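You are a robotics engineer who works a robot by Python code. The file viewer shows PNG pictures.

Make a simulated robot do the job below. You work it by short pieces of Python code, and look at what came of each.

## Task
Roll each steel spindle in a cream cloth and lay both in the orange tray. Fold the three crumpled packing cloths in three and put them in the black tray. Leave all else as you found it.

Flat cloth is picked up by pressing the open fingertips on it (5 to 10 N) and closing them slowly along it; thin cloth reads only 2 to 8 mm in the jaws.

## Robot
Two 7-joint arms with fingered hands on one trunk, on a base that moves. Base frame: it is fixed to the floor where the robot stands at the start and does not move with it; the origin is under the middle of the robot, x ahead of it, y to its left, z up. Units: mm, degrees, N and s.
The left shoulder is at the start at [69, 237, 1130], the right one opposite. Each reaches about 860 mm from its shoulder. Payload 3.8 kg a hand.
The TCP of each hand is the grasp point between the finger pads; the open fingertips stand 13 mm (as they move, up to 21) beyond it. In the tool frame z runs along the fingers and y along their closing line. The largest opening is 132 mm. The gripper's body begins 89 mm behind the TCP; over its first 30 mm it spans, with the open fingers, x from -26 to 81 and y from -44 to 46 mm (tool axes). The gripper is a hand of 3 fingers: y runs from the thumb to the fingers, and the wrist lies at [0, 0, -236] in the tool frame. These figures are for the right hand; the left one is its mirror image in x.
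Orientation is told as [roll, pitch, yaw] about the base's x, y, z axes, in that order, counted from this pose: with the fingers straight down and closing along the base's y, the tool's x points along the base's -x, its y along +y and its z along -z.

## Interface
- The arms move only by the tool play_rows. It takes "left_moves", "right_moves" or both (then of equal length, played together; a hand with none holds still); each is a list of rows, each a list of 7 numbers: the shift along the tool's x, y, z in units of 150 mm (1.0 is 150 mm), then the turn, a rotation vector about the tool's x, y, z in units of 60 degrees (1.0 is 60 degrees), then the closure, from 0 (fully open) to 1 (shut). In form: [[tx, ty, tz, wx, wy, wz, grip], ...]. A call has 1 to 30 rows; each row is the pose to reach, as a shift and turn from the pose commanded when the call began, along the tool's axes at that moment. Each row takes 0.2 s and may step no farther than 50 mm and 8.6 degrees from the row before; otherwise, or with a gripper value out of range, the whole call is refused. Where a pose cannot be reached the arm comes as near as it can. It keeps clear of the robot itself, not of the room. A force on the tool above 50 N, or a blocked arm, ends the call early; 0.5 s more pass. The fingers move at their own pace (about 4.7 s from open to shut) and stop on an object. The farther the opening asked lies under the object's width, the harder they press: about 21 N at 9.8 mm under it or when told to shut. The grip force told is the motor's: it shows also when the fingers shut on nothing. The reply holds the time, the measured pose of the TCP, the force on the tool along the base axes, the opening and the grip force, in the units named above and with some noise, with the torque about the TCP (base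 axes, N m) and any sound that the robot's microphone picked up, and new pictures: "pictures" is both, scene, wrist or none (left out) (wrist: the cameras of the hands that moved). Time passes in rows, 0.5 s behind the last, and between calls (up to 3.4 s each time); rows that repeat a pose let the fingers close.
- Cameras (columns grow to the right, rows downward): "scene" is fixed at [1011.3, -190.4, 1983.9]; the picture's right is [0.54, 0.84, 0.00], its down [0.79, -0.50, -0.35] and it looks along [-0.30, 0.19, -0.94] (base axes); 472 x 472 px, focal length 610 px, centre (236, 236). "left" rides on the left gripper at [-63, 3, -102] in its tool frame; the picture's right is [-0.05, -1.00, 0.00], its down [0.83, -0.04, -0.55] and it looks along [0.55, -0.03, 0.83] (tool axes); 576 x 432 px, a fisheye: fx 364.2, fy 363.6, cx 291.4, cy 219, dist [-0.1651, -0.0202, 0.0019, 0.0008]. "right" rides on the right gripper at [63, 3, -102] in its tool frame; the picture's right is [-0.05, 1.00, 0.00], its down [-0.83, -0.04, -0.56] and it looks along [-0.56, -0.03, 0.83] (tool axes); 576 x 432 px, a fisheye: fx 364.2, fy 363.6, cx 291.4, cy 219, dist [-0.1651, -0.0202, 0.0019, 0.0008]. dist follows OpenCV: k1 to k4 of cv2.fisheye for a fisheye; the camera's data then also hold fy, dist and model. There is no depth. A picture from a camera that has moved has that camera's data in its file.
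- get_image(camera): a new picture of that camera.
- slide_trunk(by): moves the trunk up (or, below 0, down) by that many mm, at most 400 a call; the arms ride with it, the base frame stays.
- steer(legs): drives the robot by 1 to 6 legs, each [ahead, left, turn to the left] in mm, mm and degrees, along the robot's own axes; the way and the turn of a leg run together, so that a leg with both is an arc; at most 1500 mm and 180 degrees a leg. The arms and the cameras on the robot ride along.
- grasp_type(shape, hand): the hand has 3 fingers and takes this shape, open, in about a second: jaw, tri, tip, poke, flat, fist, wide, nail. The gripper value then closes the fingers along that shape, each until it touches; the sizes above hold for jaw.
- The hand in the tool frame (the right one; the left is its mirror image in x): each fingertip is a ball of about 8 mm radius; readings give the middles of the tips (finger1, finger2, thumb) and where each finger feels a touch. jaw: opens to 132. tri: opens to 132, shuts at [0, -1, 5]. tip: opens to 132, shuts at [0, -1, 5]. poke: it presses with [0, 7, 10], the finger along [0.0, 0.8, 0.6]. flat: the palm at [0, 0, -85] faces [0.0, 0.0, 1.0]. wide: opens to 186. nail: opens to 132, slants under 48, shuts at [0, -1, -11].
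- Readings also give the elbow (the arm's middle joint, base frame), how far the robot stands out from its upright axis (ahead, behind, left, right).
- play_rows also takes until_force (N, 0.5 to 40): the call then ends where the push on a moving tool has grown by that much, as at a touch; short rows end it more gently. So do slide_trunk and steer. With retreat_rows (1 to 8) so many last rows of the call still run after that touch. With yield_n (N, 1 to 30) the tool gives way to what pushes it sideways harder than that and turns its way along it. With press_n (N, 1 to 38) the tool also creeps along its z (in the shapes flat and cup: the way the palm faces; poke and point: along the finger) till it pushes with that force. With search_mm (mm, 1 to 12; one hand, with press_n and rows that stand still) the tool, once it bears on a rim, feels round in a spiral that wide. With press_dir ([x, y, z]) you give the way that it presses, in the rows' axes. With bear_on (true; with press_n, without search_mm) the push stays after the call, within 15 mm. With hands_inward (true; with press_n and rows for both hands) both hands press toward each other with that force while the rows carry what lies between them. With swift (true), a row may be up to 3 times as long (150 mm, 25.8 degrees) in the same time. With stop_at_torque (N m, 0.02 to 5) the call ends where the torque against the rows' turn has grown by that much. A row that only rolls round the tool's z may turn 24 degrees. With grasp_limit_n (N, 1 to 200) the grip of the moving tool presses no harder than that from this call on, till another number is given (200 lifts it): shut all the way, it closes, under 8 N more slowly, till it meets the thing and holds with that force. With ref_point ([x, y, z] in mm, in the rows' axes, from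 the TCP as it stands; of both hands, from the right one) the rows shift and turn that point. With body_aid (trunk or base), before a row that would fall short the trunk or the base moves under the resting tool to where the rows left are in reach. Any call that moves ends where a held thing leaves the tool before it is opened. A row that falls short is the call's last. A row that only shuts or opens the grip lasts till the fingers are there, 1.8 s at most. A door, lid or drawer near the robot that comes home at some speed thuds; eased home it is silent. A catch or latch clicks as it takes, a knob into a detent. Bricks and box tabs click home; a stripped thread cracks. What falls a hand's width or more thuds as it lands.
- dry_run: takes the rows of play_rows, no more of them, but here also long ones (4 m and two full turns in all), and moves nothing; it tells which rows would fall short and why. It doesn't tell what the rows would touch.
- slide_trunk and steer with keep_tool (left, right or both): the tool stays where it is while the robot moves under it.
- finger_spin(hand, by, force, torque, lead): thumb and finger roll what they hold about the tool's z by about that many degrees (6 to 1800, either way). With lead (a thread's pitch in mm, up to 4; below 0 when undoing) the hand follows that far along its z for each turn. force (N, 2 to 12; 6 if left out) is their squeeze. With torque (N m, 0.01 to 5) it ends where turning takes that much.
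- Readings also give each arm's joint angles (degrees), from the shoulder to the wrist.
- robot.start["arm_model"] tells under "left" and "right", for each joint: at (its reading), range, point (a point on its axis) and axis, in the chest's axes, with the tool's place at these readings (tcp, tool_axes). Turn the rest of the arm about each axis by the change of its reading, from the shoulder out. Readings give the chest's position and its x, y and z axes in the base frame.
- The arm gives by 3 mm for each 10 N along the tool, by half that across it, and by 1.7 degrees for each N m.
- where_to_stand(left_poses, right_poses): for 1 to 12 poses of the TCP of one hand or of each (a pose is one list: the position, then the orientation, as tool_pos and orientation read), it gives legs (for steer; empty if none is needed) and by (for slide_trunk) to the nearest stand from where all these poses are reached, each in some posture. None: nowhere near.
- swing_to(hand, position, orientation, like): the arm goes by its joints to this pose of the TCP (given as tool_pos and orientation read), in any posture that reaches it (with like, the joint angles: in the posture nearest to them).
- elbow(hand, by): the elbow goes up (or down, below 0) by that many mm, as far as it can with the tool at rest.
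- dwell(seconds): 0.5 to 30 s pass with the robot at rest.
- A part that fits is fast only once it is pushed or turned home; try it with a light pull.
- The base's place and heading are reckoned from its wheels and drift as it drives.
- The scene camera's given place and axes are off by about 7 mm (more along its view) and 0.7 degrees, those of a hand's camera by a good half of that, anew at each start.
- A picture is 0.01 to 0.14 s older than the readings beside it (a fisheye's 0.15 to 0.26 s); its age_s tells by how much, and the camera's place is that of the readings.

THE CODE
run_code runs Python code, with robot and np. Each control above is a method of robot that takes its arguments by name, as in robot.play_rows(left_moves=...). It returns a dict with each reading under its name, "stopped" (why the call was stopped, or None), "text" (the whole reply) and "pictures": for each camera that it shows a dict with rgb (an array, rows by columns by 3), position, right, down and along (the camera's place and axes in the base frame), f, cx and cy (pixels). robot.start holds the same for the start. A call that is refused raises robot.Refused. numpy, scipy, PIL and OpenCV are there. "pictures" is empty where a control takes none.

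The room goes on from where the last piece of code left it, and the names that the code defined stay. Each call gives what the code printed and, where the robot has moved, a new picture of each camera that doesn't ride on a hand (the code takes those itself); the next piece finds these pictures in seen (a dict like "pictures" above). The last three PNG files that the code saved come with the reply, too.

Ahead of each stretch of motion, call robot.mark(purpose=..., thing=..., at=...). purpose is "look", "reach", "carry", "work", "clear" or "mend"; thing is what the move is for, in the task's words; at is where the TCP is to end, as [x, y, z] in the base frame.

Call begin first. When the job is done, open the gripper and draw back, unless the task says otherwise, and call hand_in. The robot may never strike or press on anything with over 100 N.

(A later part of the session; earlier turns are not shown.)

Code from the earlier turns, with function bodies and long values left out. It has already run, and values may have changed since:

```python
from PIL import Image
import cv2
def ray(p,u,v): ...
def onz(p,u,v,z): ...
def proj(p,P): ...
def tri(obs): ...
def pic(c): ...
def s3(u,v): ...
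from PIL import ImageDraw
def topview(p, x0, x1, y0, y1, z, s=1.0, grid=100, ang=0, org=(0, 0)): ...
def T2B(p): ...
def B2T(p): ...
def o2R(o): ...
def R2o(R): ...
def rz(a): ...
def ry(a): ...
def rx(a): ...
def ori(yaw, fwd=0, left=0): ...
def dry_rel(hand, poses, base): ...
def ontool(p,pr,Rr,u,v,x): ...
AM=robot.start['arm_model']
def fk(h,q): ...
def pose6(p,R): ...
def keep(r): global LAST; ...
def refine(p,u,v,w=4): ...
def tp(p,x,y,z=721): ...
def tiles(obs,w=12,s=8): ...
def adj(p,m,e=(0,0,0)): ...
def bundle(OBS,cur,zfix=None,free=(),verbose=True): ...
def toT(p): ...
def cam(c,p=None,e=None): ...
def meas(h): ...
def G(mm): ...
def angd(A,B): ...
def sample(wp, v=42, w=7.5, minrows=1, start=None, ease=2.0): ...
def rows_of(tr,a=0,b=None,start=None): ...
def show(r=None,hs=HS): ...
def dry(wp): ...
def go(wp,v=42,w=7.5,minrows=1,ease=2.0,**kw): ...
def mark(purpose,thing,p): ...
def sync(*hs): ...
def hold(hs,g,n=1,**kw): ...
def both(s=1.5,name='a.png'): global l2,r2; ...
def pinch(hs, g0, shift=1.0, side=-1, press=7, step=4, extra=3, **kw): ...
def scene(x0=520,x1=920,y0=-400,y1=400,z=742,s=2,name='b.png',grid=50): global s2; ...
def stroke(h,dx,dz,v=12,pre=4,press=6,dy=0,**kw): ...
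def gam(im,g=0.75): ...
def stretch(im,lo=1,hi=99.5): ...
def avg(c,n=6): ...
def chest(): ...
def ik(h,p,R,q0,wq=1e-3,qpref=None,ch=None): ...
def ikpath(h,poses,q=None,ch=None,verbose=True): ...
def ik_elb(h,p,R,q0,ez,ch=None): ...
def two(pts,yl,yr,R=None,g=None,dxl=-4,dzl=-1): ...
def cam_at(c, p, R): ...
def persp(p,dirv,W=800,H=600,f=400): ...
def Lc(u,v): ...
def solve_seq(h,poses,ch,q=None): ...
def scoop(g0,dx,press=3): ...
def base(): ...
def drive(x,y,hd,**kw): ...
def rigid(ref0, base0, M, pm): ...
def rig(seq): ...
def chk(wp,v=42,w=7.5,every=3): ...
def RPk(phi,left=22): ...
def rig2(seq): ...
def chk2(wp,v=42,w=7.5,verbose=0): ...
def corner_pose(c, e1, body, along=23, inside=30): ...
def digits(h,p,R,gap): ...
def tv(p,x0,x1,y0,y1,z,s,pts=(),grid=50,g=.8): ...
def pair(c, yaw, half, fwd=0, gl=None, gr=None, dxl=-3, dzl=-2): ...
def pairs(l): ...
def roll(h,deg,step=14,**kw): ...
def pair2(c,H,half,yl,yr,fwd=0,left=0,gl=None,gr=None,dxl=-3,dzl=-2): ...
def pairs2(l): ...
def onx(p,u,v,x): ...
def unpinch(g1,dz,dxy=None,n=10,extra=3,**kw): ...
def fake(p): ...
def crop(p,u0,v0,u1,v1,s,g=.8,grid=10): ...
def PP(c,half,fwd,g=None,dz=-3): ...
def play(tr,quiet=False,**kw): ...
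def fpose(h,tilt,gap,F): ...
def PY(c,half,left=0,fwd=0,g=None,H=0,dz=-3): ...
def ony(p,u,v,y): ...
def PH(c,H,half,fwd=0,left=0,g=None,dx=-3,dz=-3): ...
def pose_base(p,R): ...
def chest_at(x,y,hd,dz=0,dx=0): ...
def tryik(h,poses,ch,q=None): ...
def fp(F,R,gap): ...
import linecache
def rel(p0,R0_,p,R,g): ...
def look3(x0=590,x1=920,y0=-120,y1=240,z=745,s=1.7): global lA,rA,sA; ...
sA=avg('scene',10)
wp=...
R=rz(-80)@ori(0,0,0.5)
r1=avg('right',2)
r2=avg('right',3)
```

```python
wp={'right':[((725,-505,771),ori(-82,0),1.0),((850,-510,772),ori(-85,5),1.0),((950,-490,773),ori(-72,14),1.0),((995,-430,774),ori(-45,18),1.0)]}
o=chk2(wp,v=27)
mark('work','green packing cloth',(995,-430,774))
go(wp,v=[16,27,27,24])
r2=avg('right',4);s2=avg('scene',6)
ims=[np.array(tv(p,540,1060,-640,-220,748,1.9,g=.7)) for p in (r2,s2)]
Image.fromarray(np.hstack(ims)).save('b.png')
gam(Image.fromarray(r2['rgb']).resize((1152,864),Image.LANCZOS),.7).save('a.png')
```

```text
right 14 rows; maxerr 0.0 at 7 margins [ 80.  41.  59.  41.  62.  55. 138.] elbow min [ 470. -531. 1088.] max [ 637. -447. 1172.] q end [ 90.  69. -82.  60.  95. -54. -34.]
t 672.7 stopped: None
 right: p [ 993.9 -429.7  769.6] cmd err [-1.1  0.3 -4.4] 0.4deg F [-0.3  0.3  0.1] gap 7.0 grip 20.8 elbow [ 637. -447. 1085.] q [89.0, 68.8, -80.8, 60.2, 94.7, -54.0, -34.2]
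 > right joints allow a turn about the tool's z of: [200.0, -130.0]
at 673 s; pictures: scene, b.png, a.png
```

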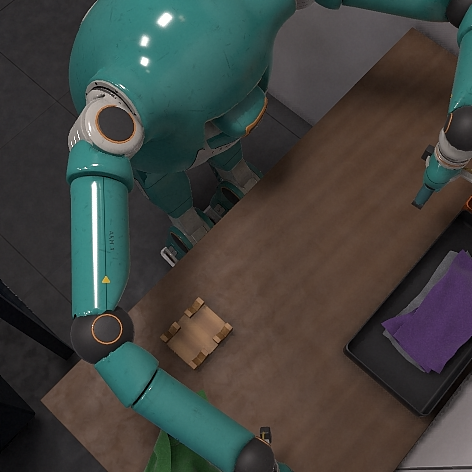

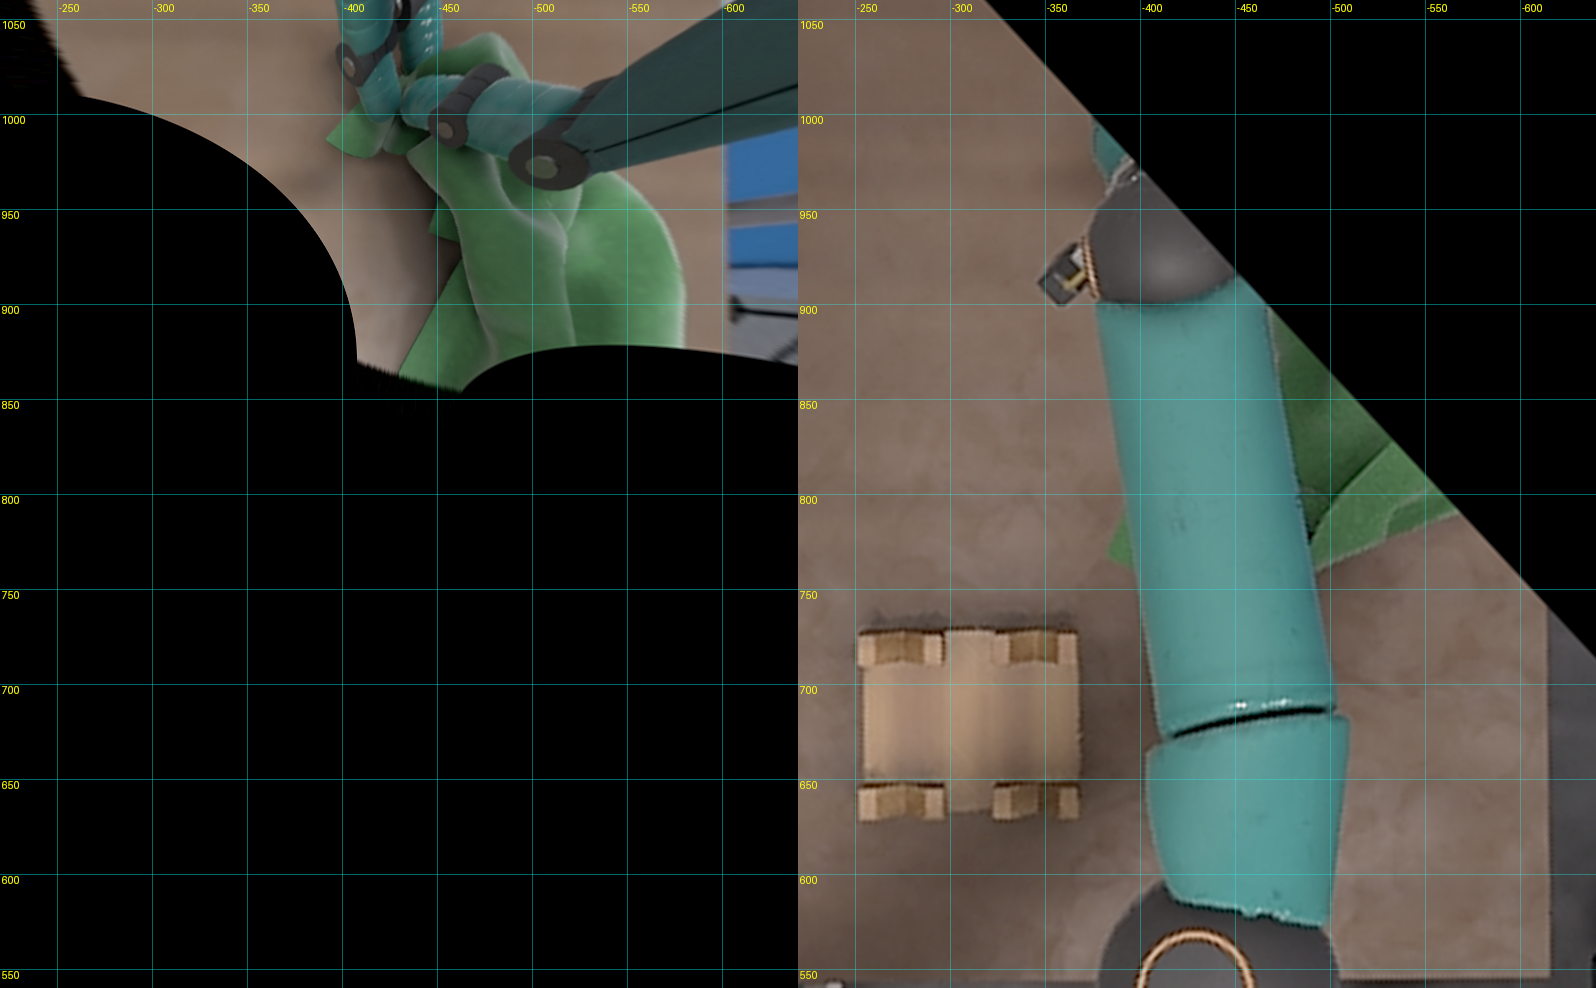

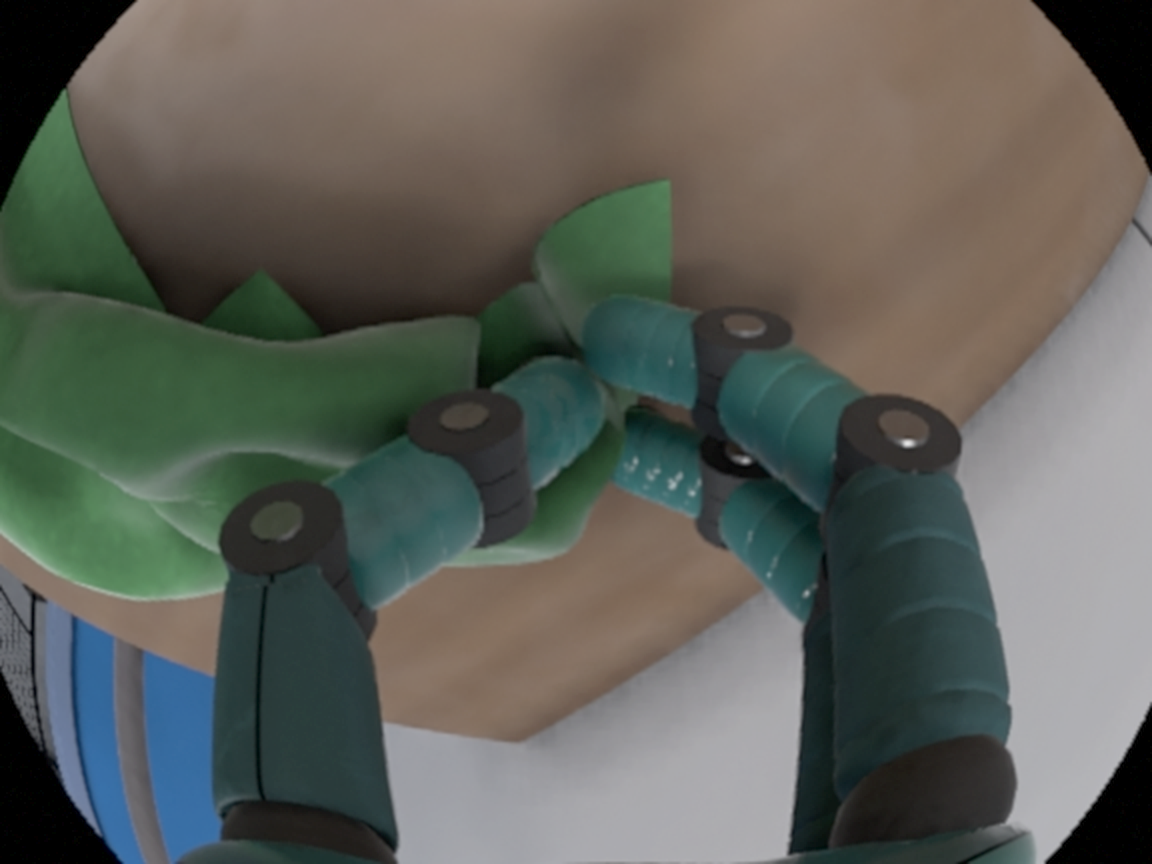

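```python
wp={'right':[((965,-402,890),ori(-35,20),1.0),((895,-335,1055),ori(-10,28),1.0),((840,-220,1170),ori(25,38),1.0),((790,-70,1195),ori(70,42),1.0)],
    'left':[((835,175,915),ori(20,0,-10),G(50)),((820,175,930),ori(45,0,-30),G(50)),((805,165,940),ori(70,0,-50),G(50)),((790,150,945),ori(90,0,-66),G(50))]}
o=chk2(wp,v=36,verbose=3)
r=dry(wp)
print(np.array(AM['left']['range']).T,np.array(AM['right']['range']).T)
```

```text
right 21 rows; maxerr 0.0 at 1 margins [29. 53. 66. 23. 70. 15. 99.] elbow min [ 539. -499. 1098.] max [ 636. -361. 1302.] q end [ 141.   63.  -65.  120.   90. -100.  -73.]
    0 [ 991. -427.  791.] [ 91.  71. -81.  64.  94. -55. -33.] [ 631. -454. 1098.] 0.0
    3 [ 965. -402.  890.] [ 99.  82. -79.  81.  91. -63. -32.] [ 598. -479. 1150.] 0.0
    6 [ 927. -369.  986.] [106.  91. -75.  97.  90. -71. -36.] [ 559. -496. 1188.] 0.0
    9 [ 888. -325. 1071.] [115.  94. -70. 108.  91. -79. -42.] [ 539. -498. 1212.] 0.0
    12 [ 854. -254. 1151.] [126.  89. -65. 115.  91. -89. -50.] [ 556. -480. 1237.] 0.0
    15 [ 825. -181. 1181.] [133.  81. -63. 120.  91. -95. -58.] [ 589. -446. 1262.] 0.0
    18 [ 800. -107. 1193.] [139.  69. -64. 121.  91. -99. -67.] [ 623. -393. 1289.] 0.0
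left 21 rows; maxerr 0.0 at 13 margins [ 75.  67.  90.  33.  74.  17. 152.] elbow min [ 550.  430. 1049.] max [ 688.  544. 1100.] q end [ 53.  79. -32. 111. -40.  52.  20.]
    0 [839. 171. 911.] [ 95.  60. -57. 103. -90.  98. -18.] [ 688.  430. 1100.] 0.0
    3 [835. 175. 915.] [ 91.  65. -52. 106. -86.  91.  -9.] [ 667.  458. 1096.] 0.0
    6 [827. 175. 923.] [ 85.  70. -47. 107. -78.  84.  -0.] [ 642.  485. 1090.] 0.0
    9 [818. 175. 931.] [ 77.  76. -42. 109. -70.  74.   7.] [ 612.  511. 1086.] 0.0
    12 [809. 168. 938.] [ 69.  79. -38. 109. -60.  65.  13.] [ 586.  528. 1078.] 0.0
    15 [801. 161. 942.] [ 62.  80. -36. 110. -51.  58.  17.] [ 568.  538. 1068.] 0.0
    18 [793. 154. 944.] [ 56.  80. -33. 110. -44.  54.  19.] [ 556.  542. 1056.] 0.0
DRY: ['every row is in reach']
[[ -66.  -23. -147.    2. -164. -115. -172.]
 [ 170.  147.  147.  144.  164.  115.  172.]] [[ -66.  -23. -147.    2. -164. -115. -172.]
 [ 170.  147.  147.  144.  164.  115.  172.]]
at 673 s; pictures: scene
```

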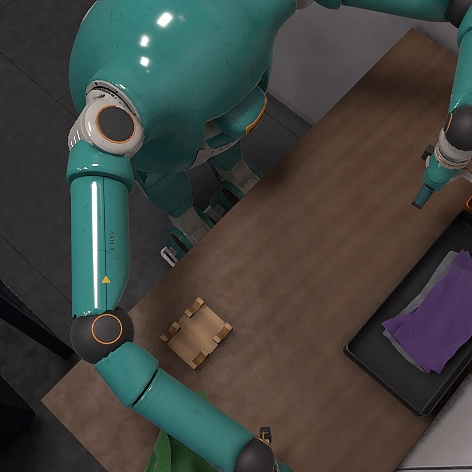

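```python
wp={'right':[((965,-402,890),ori(-35,20),1.0),((900,-340,1055),ori(-10,28),1.0),((850,-240,1170),ori(25,38),1.0),((795,-110,1198),ori(70,42),1.0)],
    'left':[((835,165,915),ori(20,0,-10),G(50)),((820,148,930),ori(45,0,-30),G(50)),((807,125,940),ori(70,0,-50),G(50)),((795,100,945),ori(90,0,-66),G(50))]}
o=chk2(wp,v=33)
mark('carry','green packing cloth',(795,-110,1198))
go(wp,v=33)
```

```text
right 22 rows; maxerr 0.0 at 1 margins [31. 53. 66. 22. 70. 16. 94.] elbow min [ 540. -499. 1097.] max [ 632. -397. 1291.] q end [139.  70. -63. 122.  91. -99. -78.]
left 22 rows; maxerr 0.0 at 14 margins [ 75.  73.  90.  32.  74.  17. 142.] elbow min [ 579.  428. 1024.] max [ 688.  522. 1100.] q end [ 58.  72. -34. 112. -51.  49.  30.]
t 677.6 stopped: None
 right: p [ 794.6 -109.5 1194.5] cmd err [-0.4  0.5 -3.5] 0.1deg F [-0.   0.6 -0.8] gap 5.2 grip 20.7 elbow [ 619. -397. 1289.] q [138.9, 69.8, -63.0, 122.3, 91.0, -99.3, -77.5]
 left: p [795.5  98.5 941.8] cmd err [ 0.5 -1.5 -3.2] 0.4deg F [-0.2 -0.1 -0.8] gap 49.7 grip 0.0 elbow [ 581.  521. 1023.] q [58.7, 71.8, -35.1, 112.2, -51.1, 48.9, 30.7]
 > left joints allow a turn about the tool's z of: [220.0, -220.0]
 > right joints allow a turn about the tool's z of: [250.0, -90.0]
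at 678 s; pictures: scene
```

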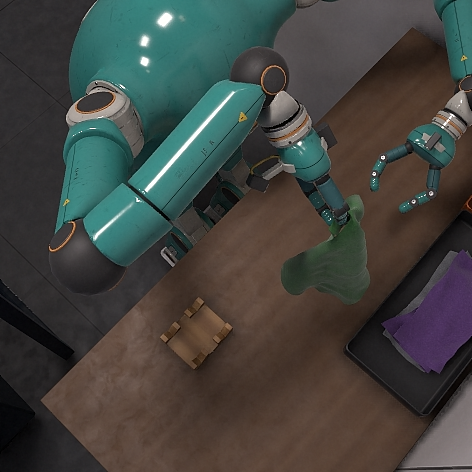

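```python
sA=avg('scene',6); lA=avg('left',5); rA=avg('right',4)
gam(Image.fromarray(lA['rgb']).resize((1440,1080),Image.LANCZOS),.7).save('a.png')
gam(Image.fromarray(rA['rgb']).resize((1152,864),Image.LANCZOS),.7).save('b.png')
Image.fromarray(crop(sA,230,150,410,330,5,g=.6)).save('c.png')
```

```text
at 679 s; pictures: a.png, b.png, c.png
```

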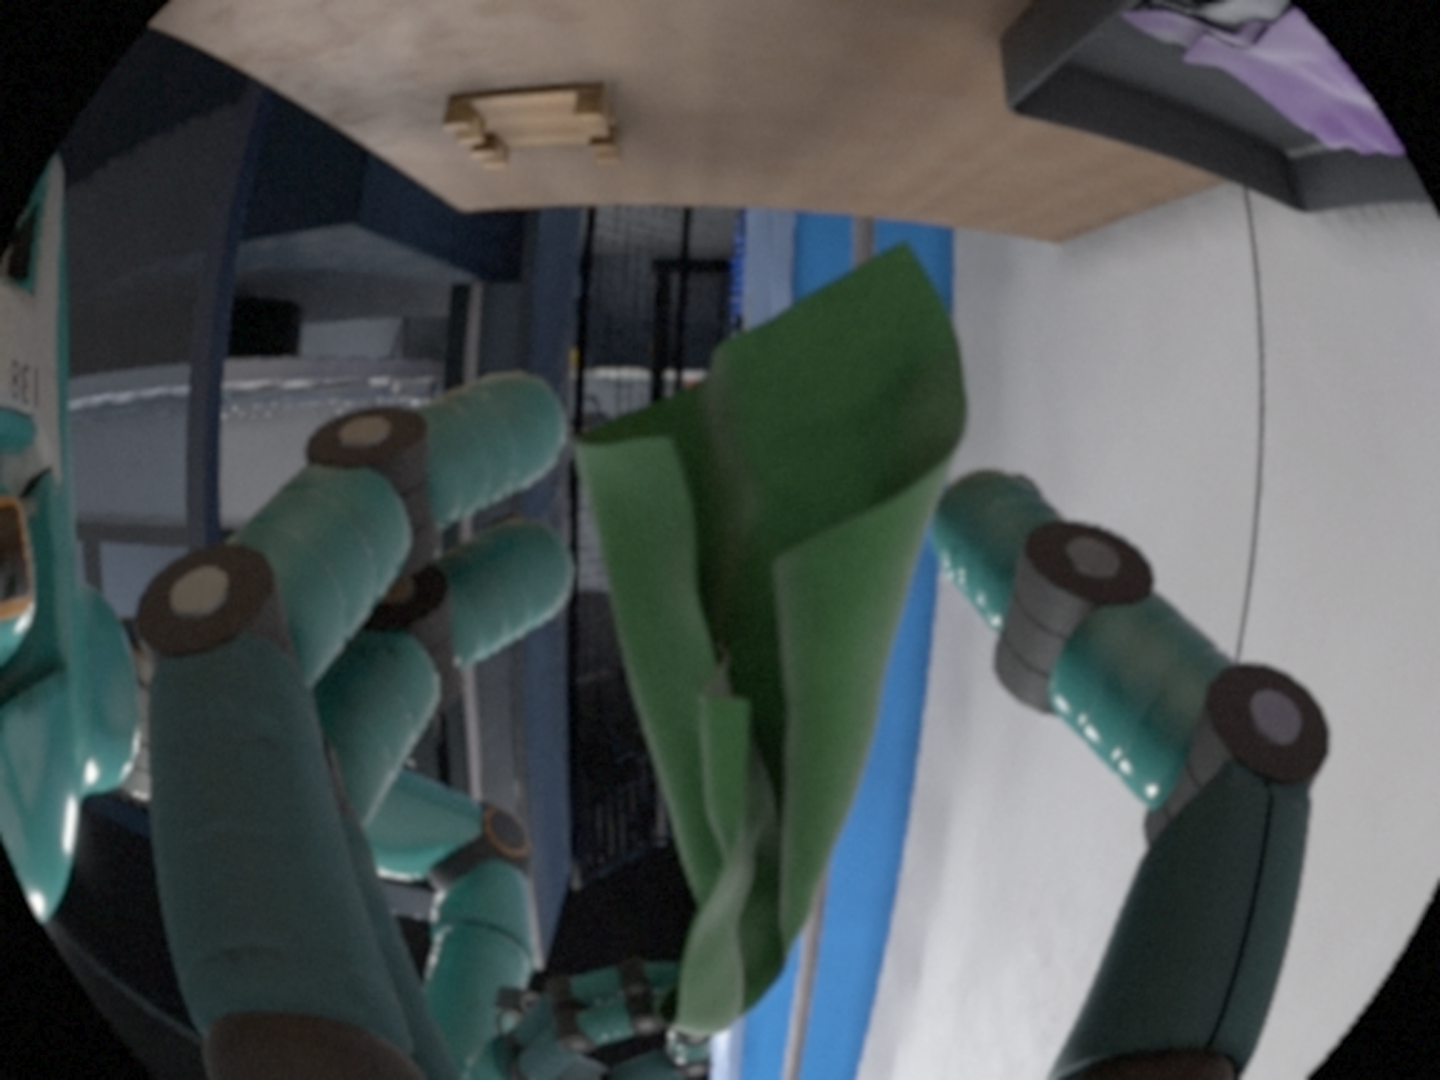

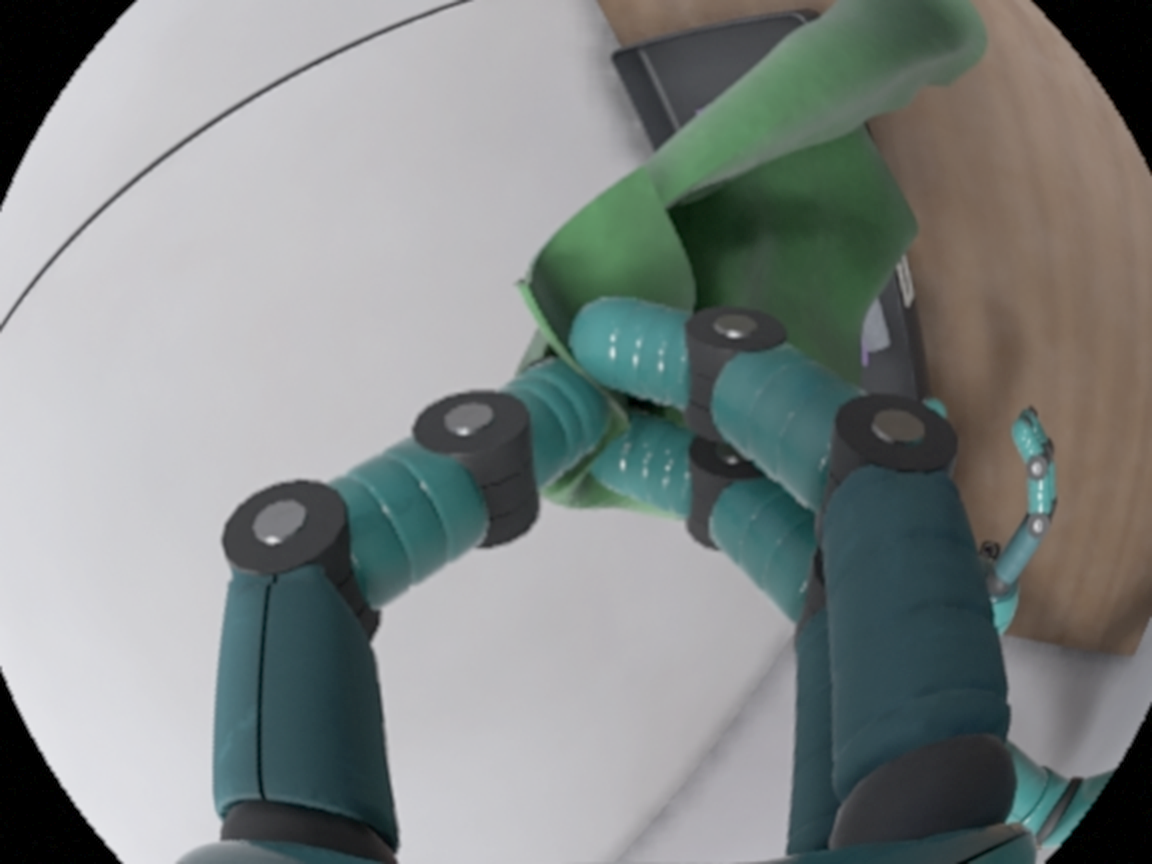

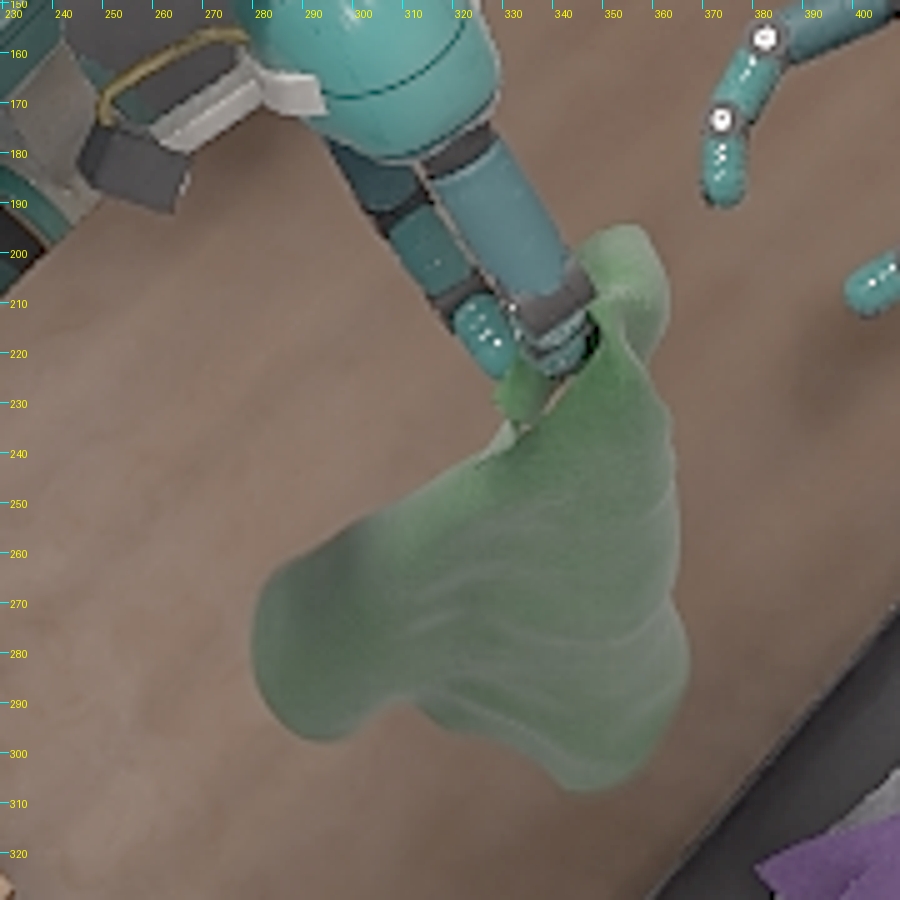

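```python
lA=avg('left',12); rA=avg('right',6)
def sideview(p,y,x0,x1,z0,z1,s=2.5,g=.6,grid=50):
    # view from +y: image left = +x
    H=int((z1-z0)*s);W=int((x1-x0)*s)
    X=x1-(np.arange(W)+.5)/s;Z=z1-(np.arange(H)+.5)/s
    ZZ,XX=np.meshgrid(Z,X,indexing='ij')
    uv=proj(p,np.stack([XX,np.full_like(XX,y),ZZ],-1).reshape(-1,3)).reshape(H,W,2).astype(np.float32)
    im=gam(Image.fromarray(cv2.remap(p['rgb'],uv[...,0],uv[...,1],cv2.INTER_CUBIC)),g);d=ImageDraw.Draw(im,'RGBA')
    for x in range(int(np.ceil(x0/grid)*grid),int(x1)+1,grid):
        d.line([((x1-x)*s,0),((x1-x)*s,12)],fill=(0,255,255,255));d.text(((x1-x)*s+2,12),str(x),fill=(255,255,0))
    for z in range(int(np.ceil(z0/grid)*grid),int(z1)+1,grid):
        d.line([(0,(z1-z)*s),(12,(z1-z)*s)],fill=(0,255,255,255));d.text((14,(z1-z)*s-4),str(z),fill=(255,255,0))
    return im
sideview(lA,-110,660,940,770,1260,2.6,g=.55).save('a.png')
Image.fromarray(crop(lA,250,200,350,432,5,g=.5)[::-1,::-1]).save('b.png')
Image.fromarray(crop(rA,240,0,510,280,4,g=.6)).save('c.png')
print(lA['position'])
```

```text
[791.34134587 218.19558115 924.22372463]
at 682 s; pictures: a.png, b.png, c.png
```

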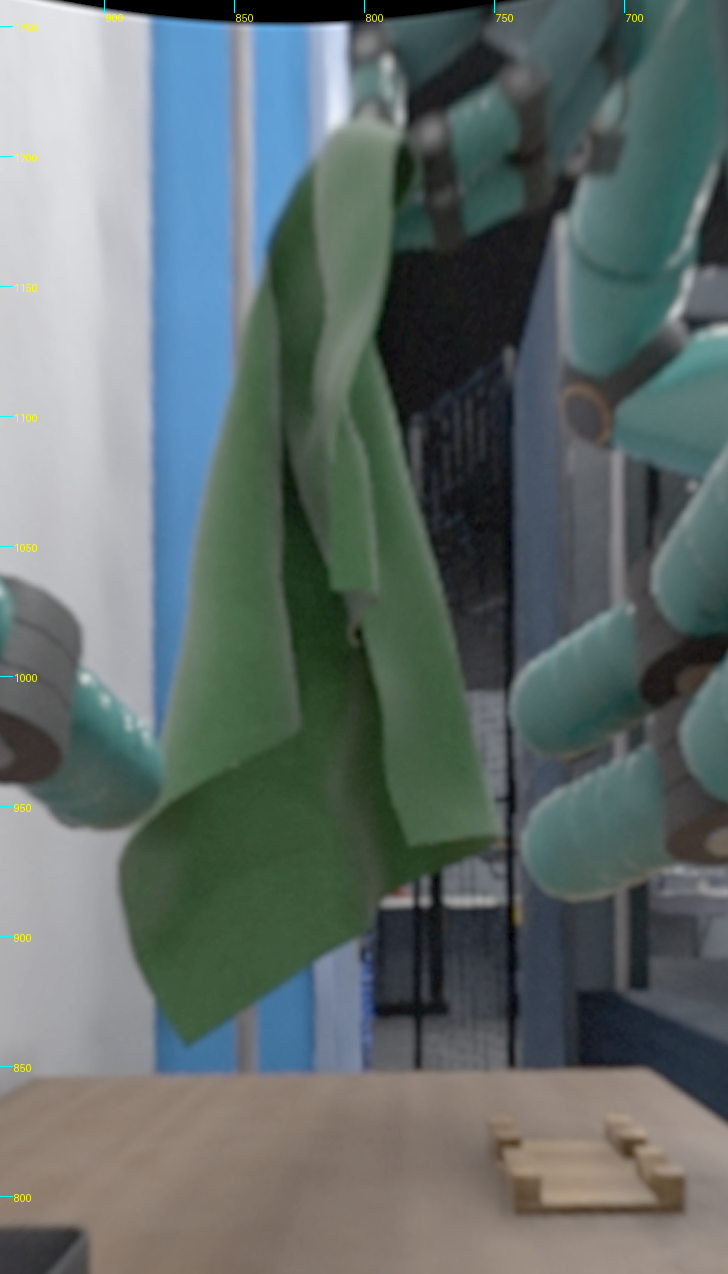

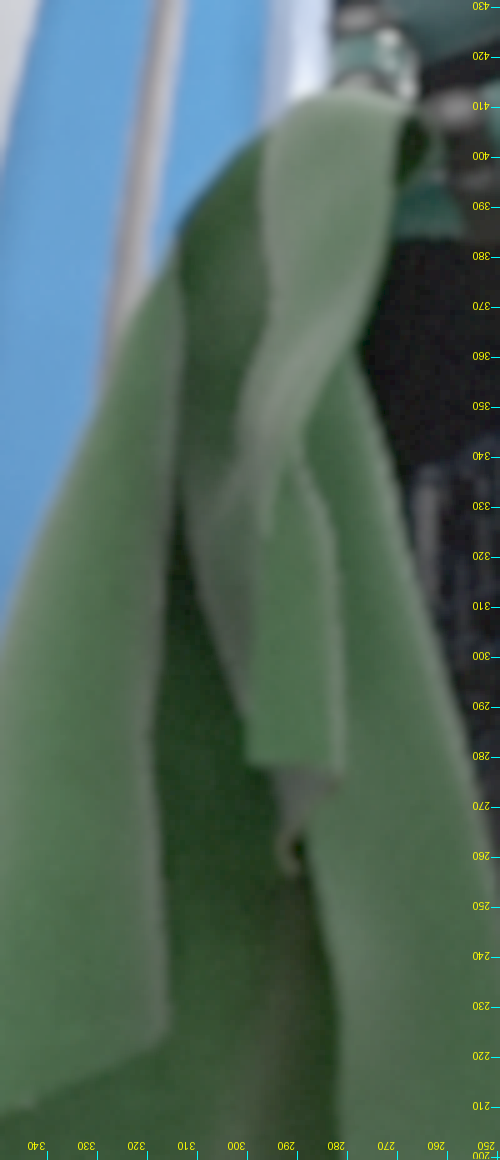

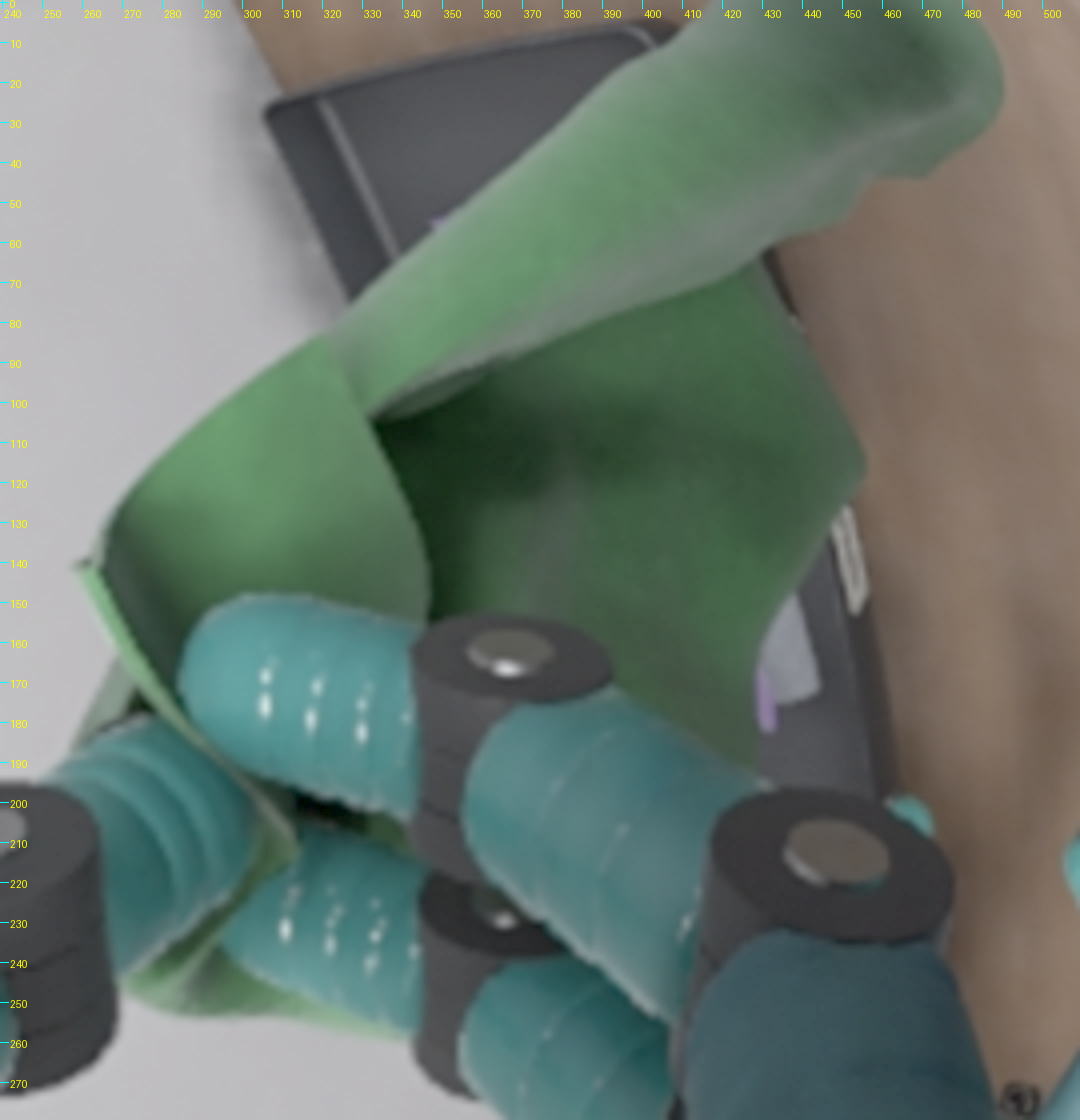

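```python
sA=avg('scene',10); lA=avg('left',16); rA=avg('right',8)
def epi(pa,u,v,pb,ys):
    return [(y,ony(pa,u,v,y).round(0),proj(pb,ony(pa,u,v,y))[0].round(0)) for y in ys]
feat={'C1':(362,97),'C2':(311,224),'C3':(267,175),'C3b':(232,176),'strip':(300,278),'tip':(291,258),'lobeR':(386,165),'notch':(286,141)}
def draw(p,box,s,g=.6):
    im=Image.fromarray(crop(p,*box,s,g=g,grid=20));d=ImageDraw.Draw(im)
    cols=['red','cyan','yellow','orange','magenta','white','blue','pink']
    for (n,(u,v)),c in zip(feat.items(),cols):
        P=[ony(lA,u,v,y) for y in range(-30,-231,-20)]
        uv=(proj(p,P)-box[:2]+.5)*s
        d.line([tuple(x) for x in uv],fill=c)
        for y,x in zip(range(-30,-231,-20),uv):
            d.ellipse([x[0]-2,x[1]-2,x[0]+2,x[1]+2],fill=c)
        d.text(tuple(uv[0]),n+' -30',fill=c);d.text(tuple(uv[-1]),'-230',fill=c)
    return im
draw(sA,(260,180,400,340),6).save('a.png')
draw(rA,(250,0,560,300),3).save('b.png')
im=Image.fromarray(crop(lA,215,80,405,432,4,g=.5,grid=20)[::-1,::-1]);im.save('c.png')
```

```text
at 682 s; pictures: a.png, b.png, c.png
```

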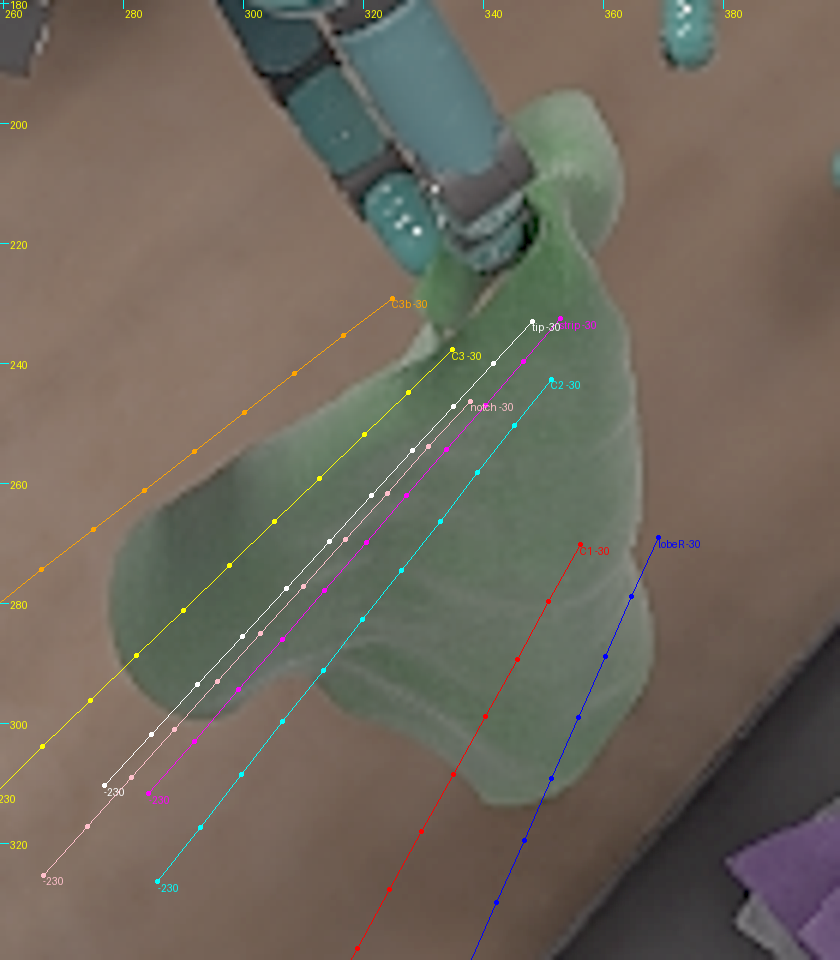

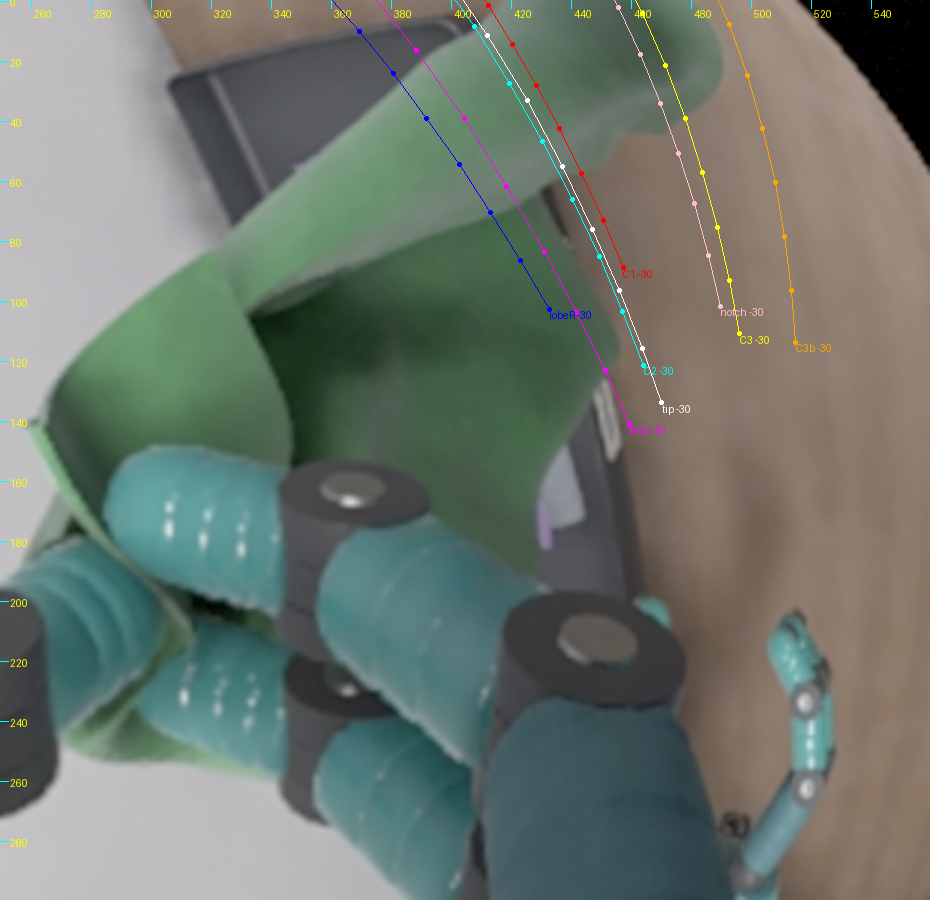

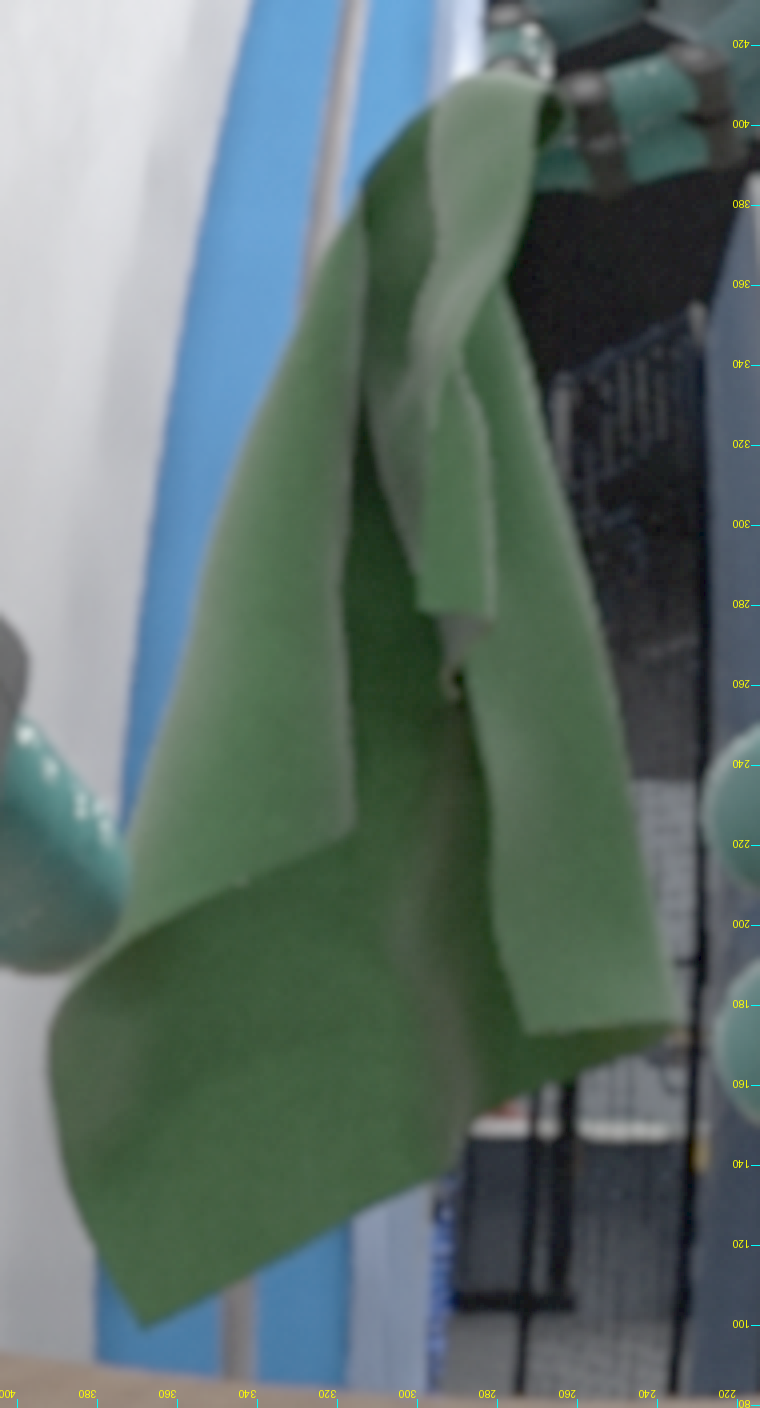

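```python
lB0=lA
Rg=rz(15)@ori(90,0,-72)
wp={'left':[((782,20,1055),Rg,G(44))]}
o=chk2(wp,v=30)
mark('reach','green packing cloth',(802,-55,1040))
go(wp,v=30)
```

```text
left 6 rows; maxerr 0.0 at 4 margins [ 91.  70. 101.  13.  80.  69.  86.] elbow min [ 580.  512. 1029.] max [ 611.  523. 1096.] q end [ 79.  77. -46. 131. -84.  24.  86.]
t 683.2 stopped: None
 left: p [ 783.1   18.9 1052.1] cmd err [ 1.1 -1.1 -2.9] 0.5deg F [-0.3 -0.4 -0.7] gap 45.8 grip 0.0 elbow [ 612.  511. 1105.] q [82.2, 78.0, -50.1, 130.9, -83.0, 22.5, 85.4]
 > left joints allow a turn about the tool's z of: [260.0, -240.0]
at 683 s; pictures: scene
```

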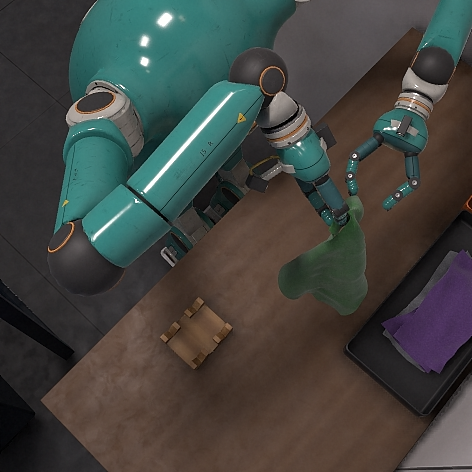

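```python
sA=avg('scene',6); lA=avg('left',12); rA=avg('right',6)
Image.fromarray(crop(lA,150,0,450,432,3,g=.55,grid=20)[::-1,::-1]).save('a.png')
Image.fromarray(crop(lA,230,110,370,290,7,g=.55,grid=10)).save('b.png')
Image.fromarray(crop(rA,330,0,560,280,4,g=.6)).save('c.png')
print(lA['position'])
```

```text
[ 749.00423367  131.04646853 1022.22724665]
at 683 s; pictures: a.png, b.png, c.png
```

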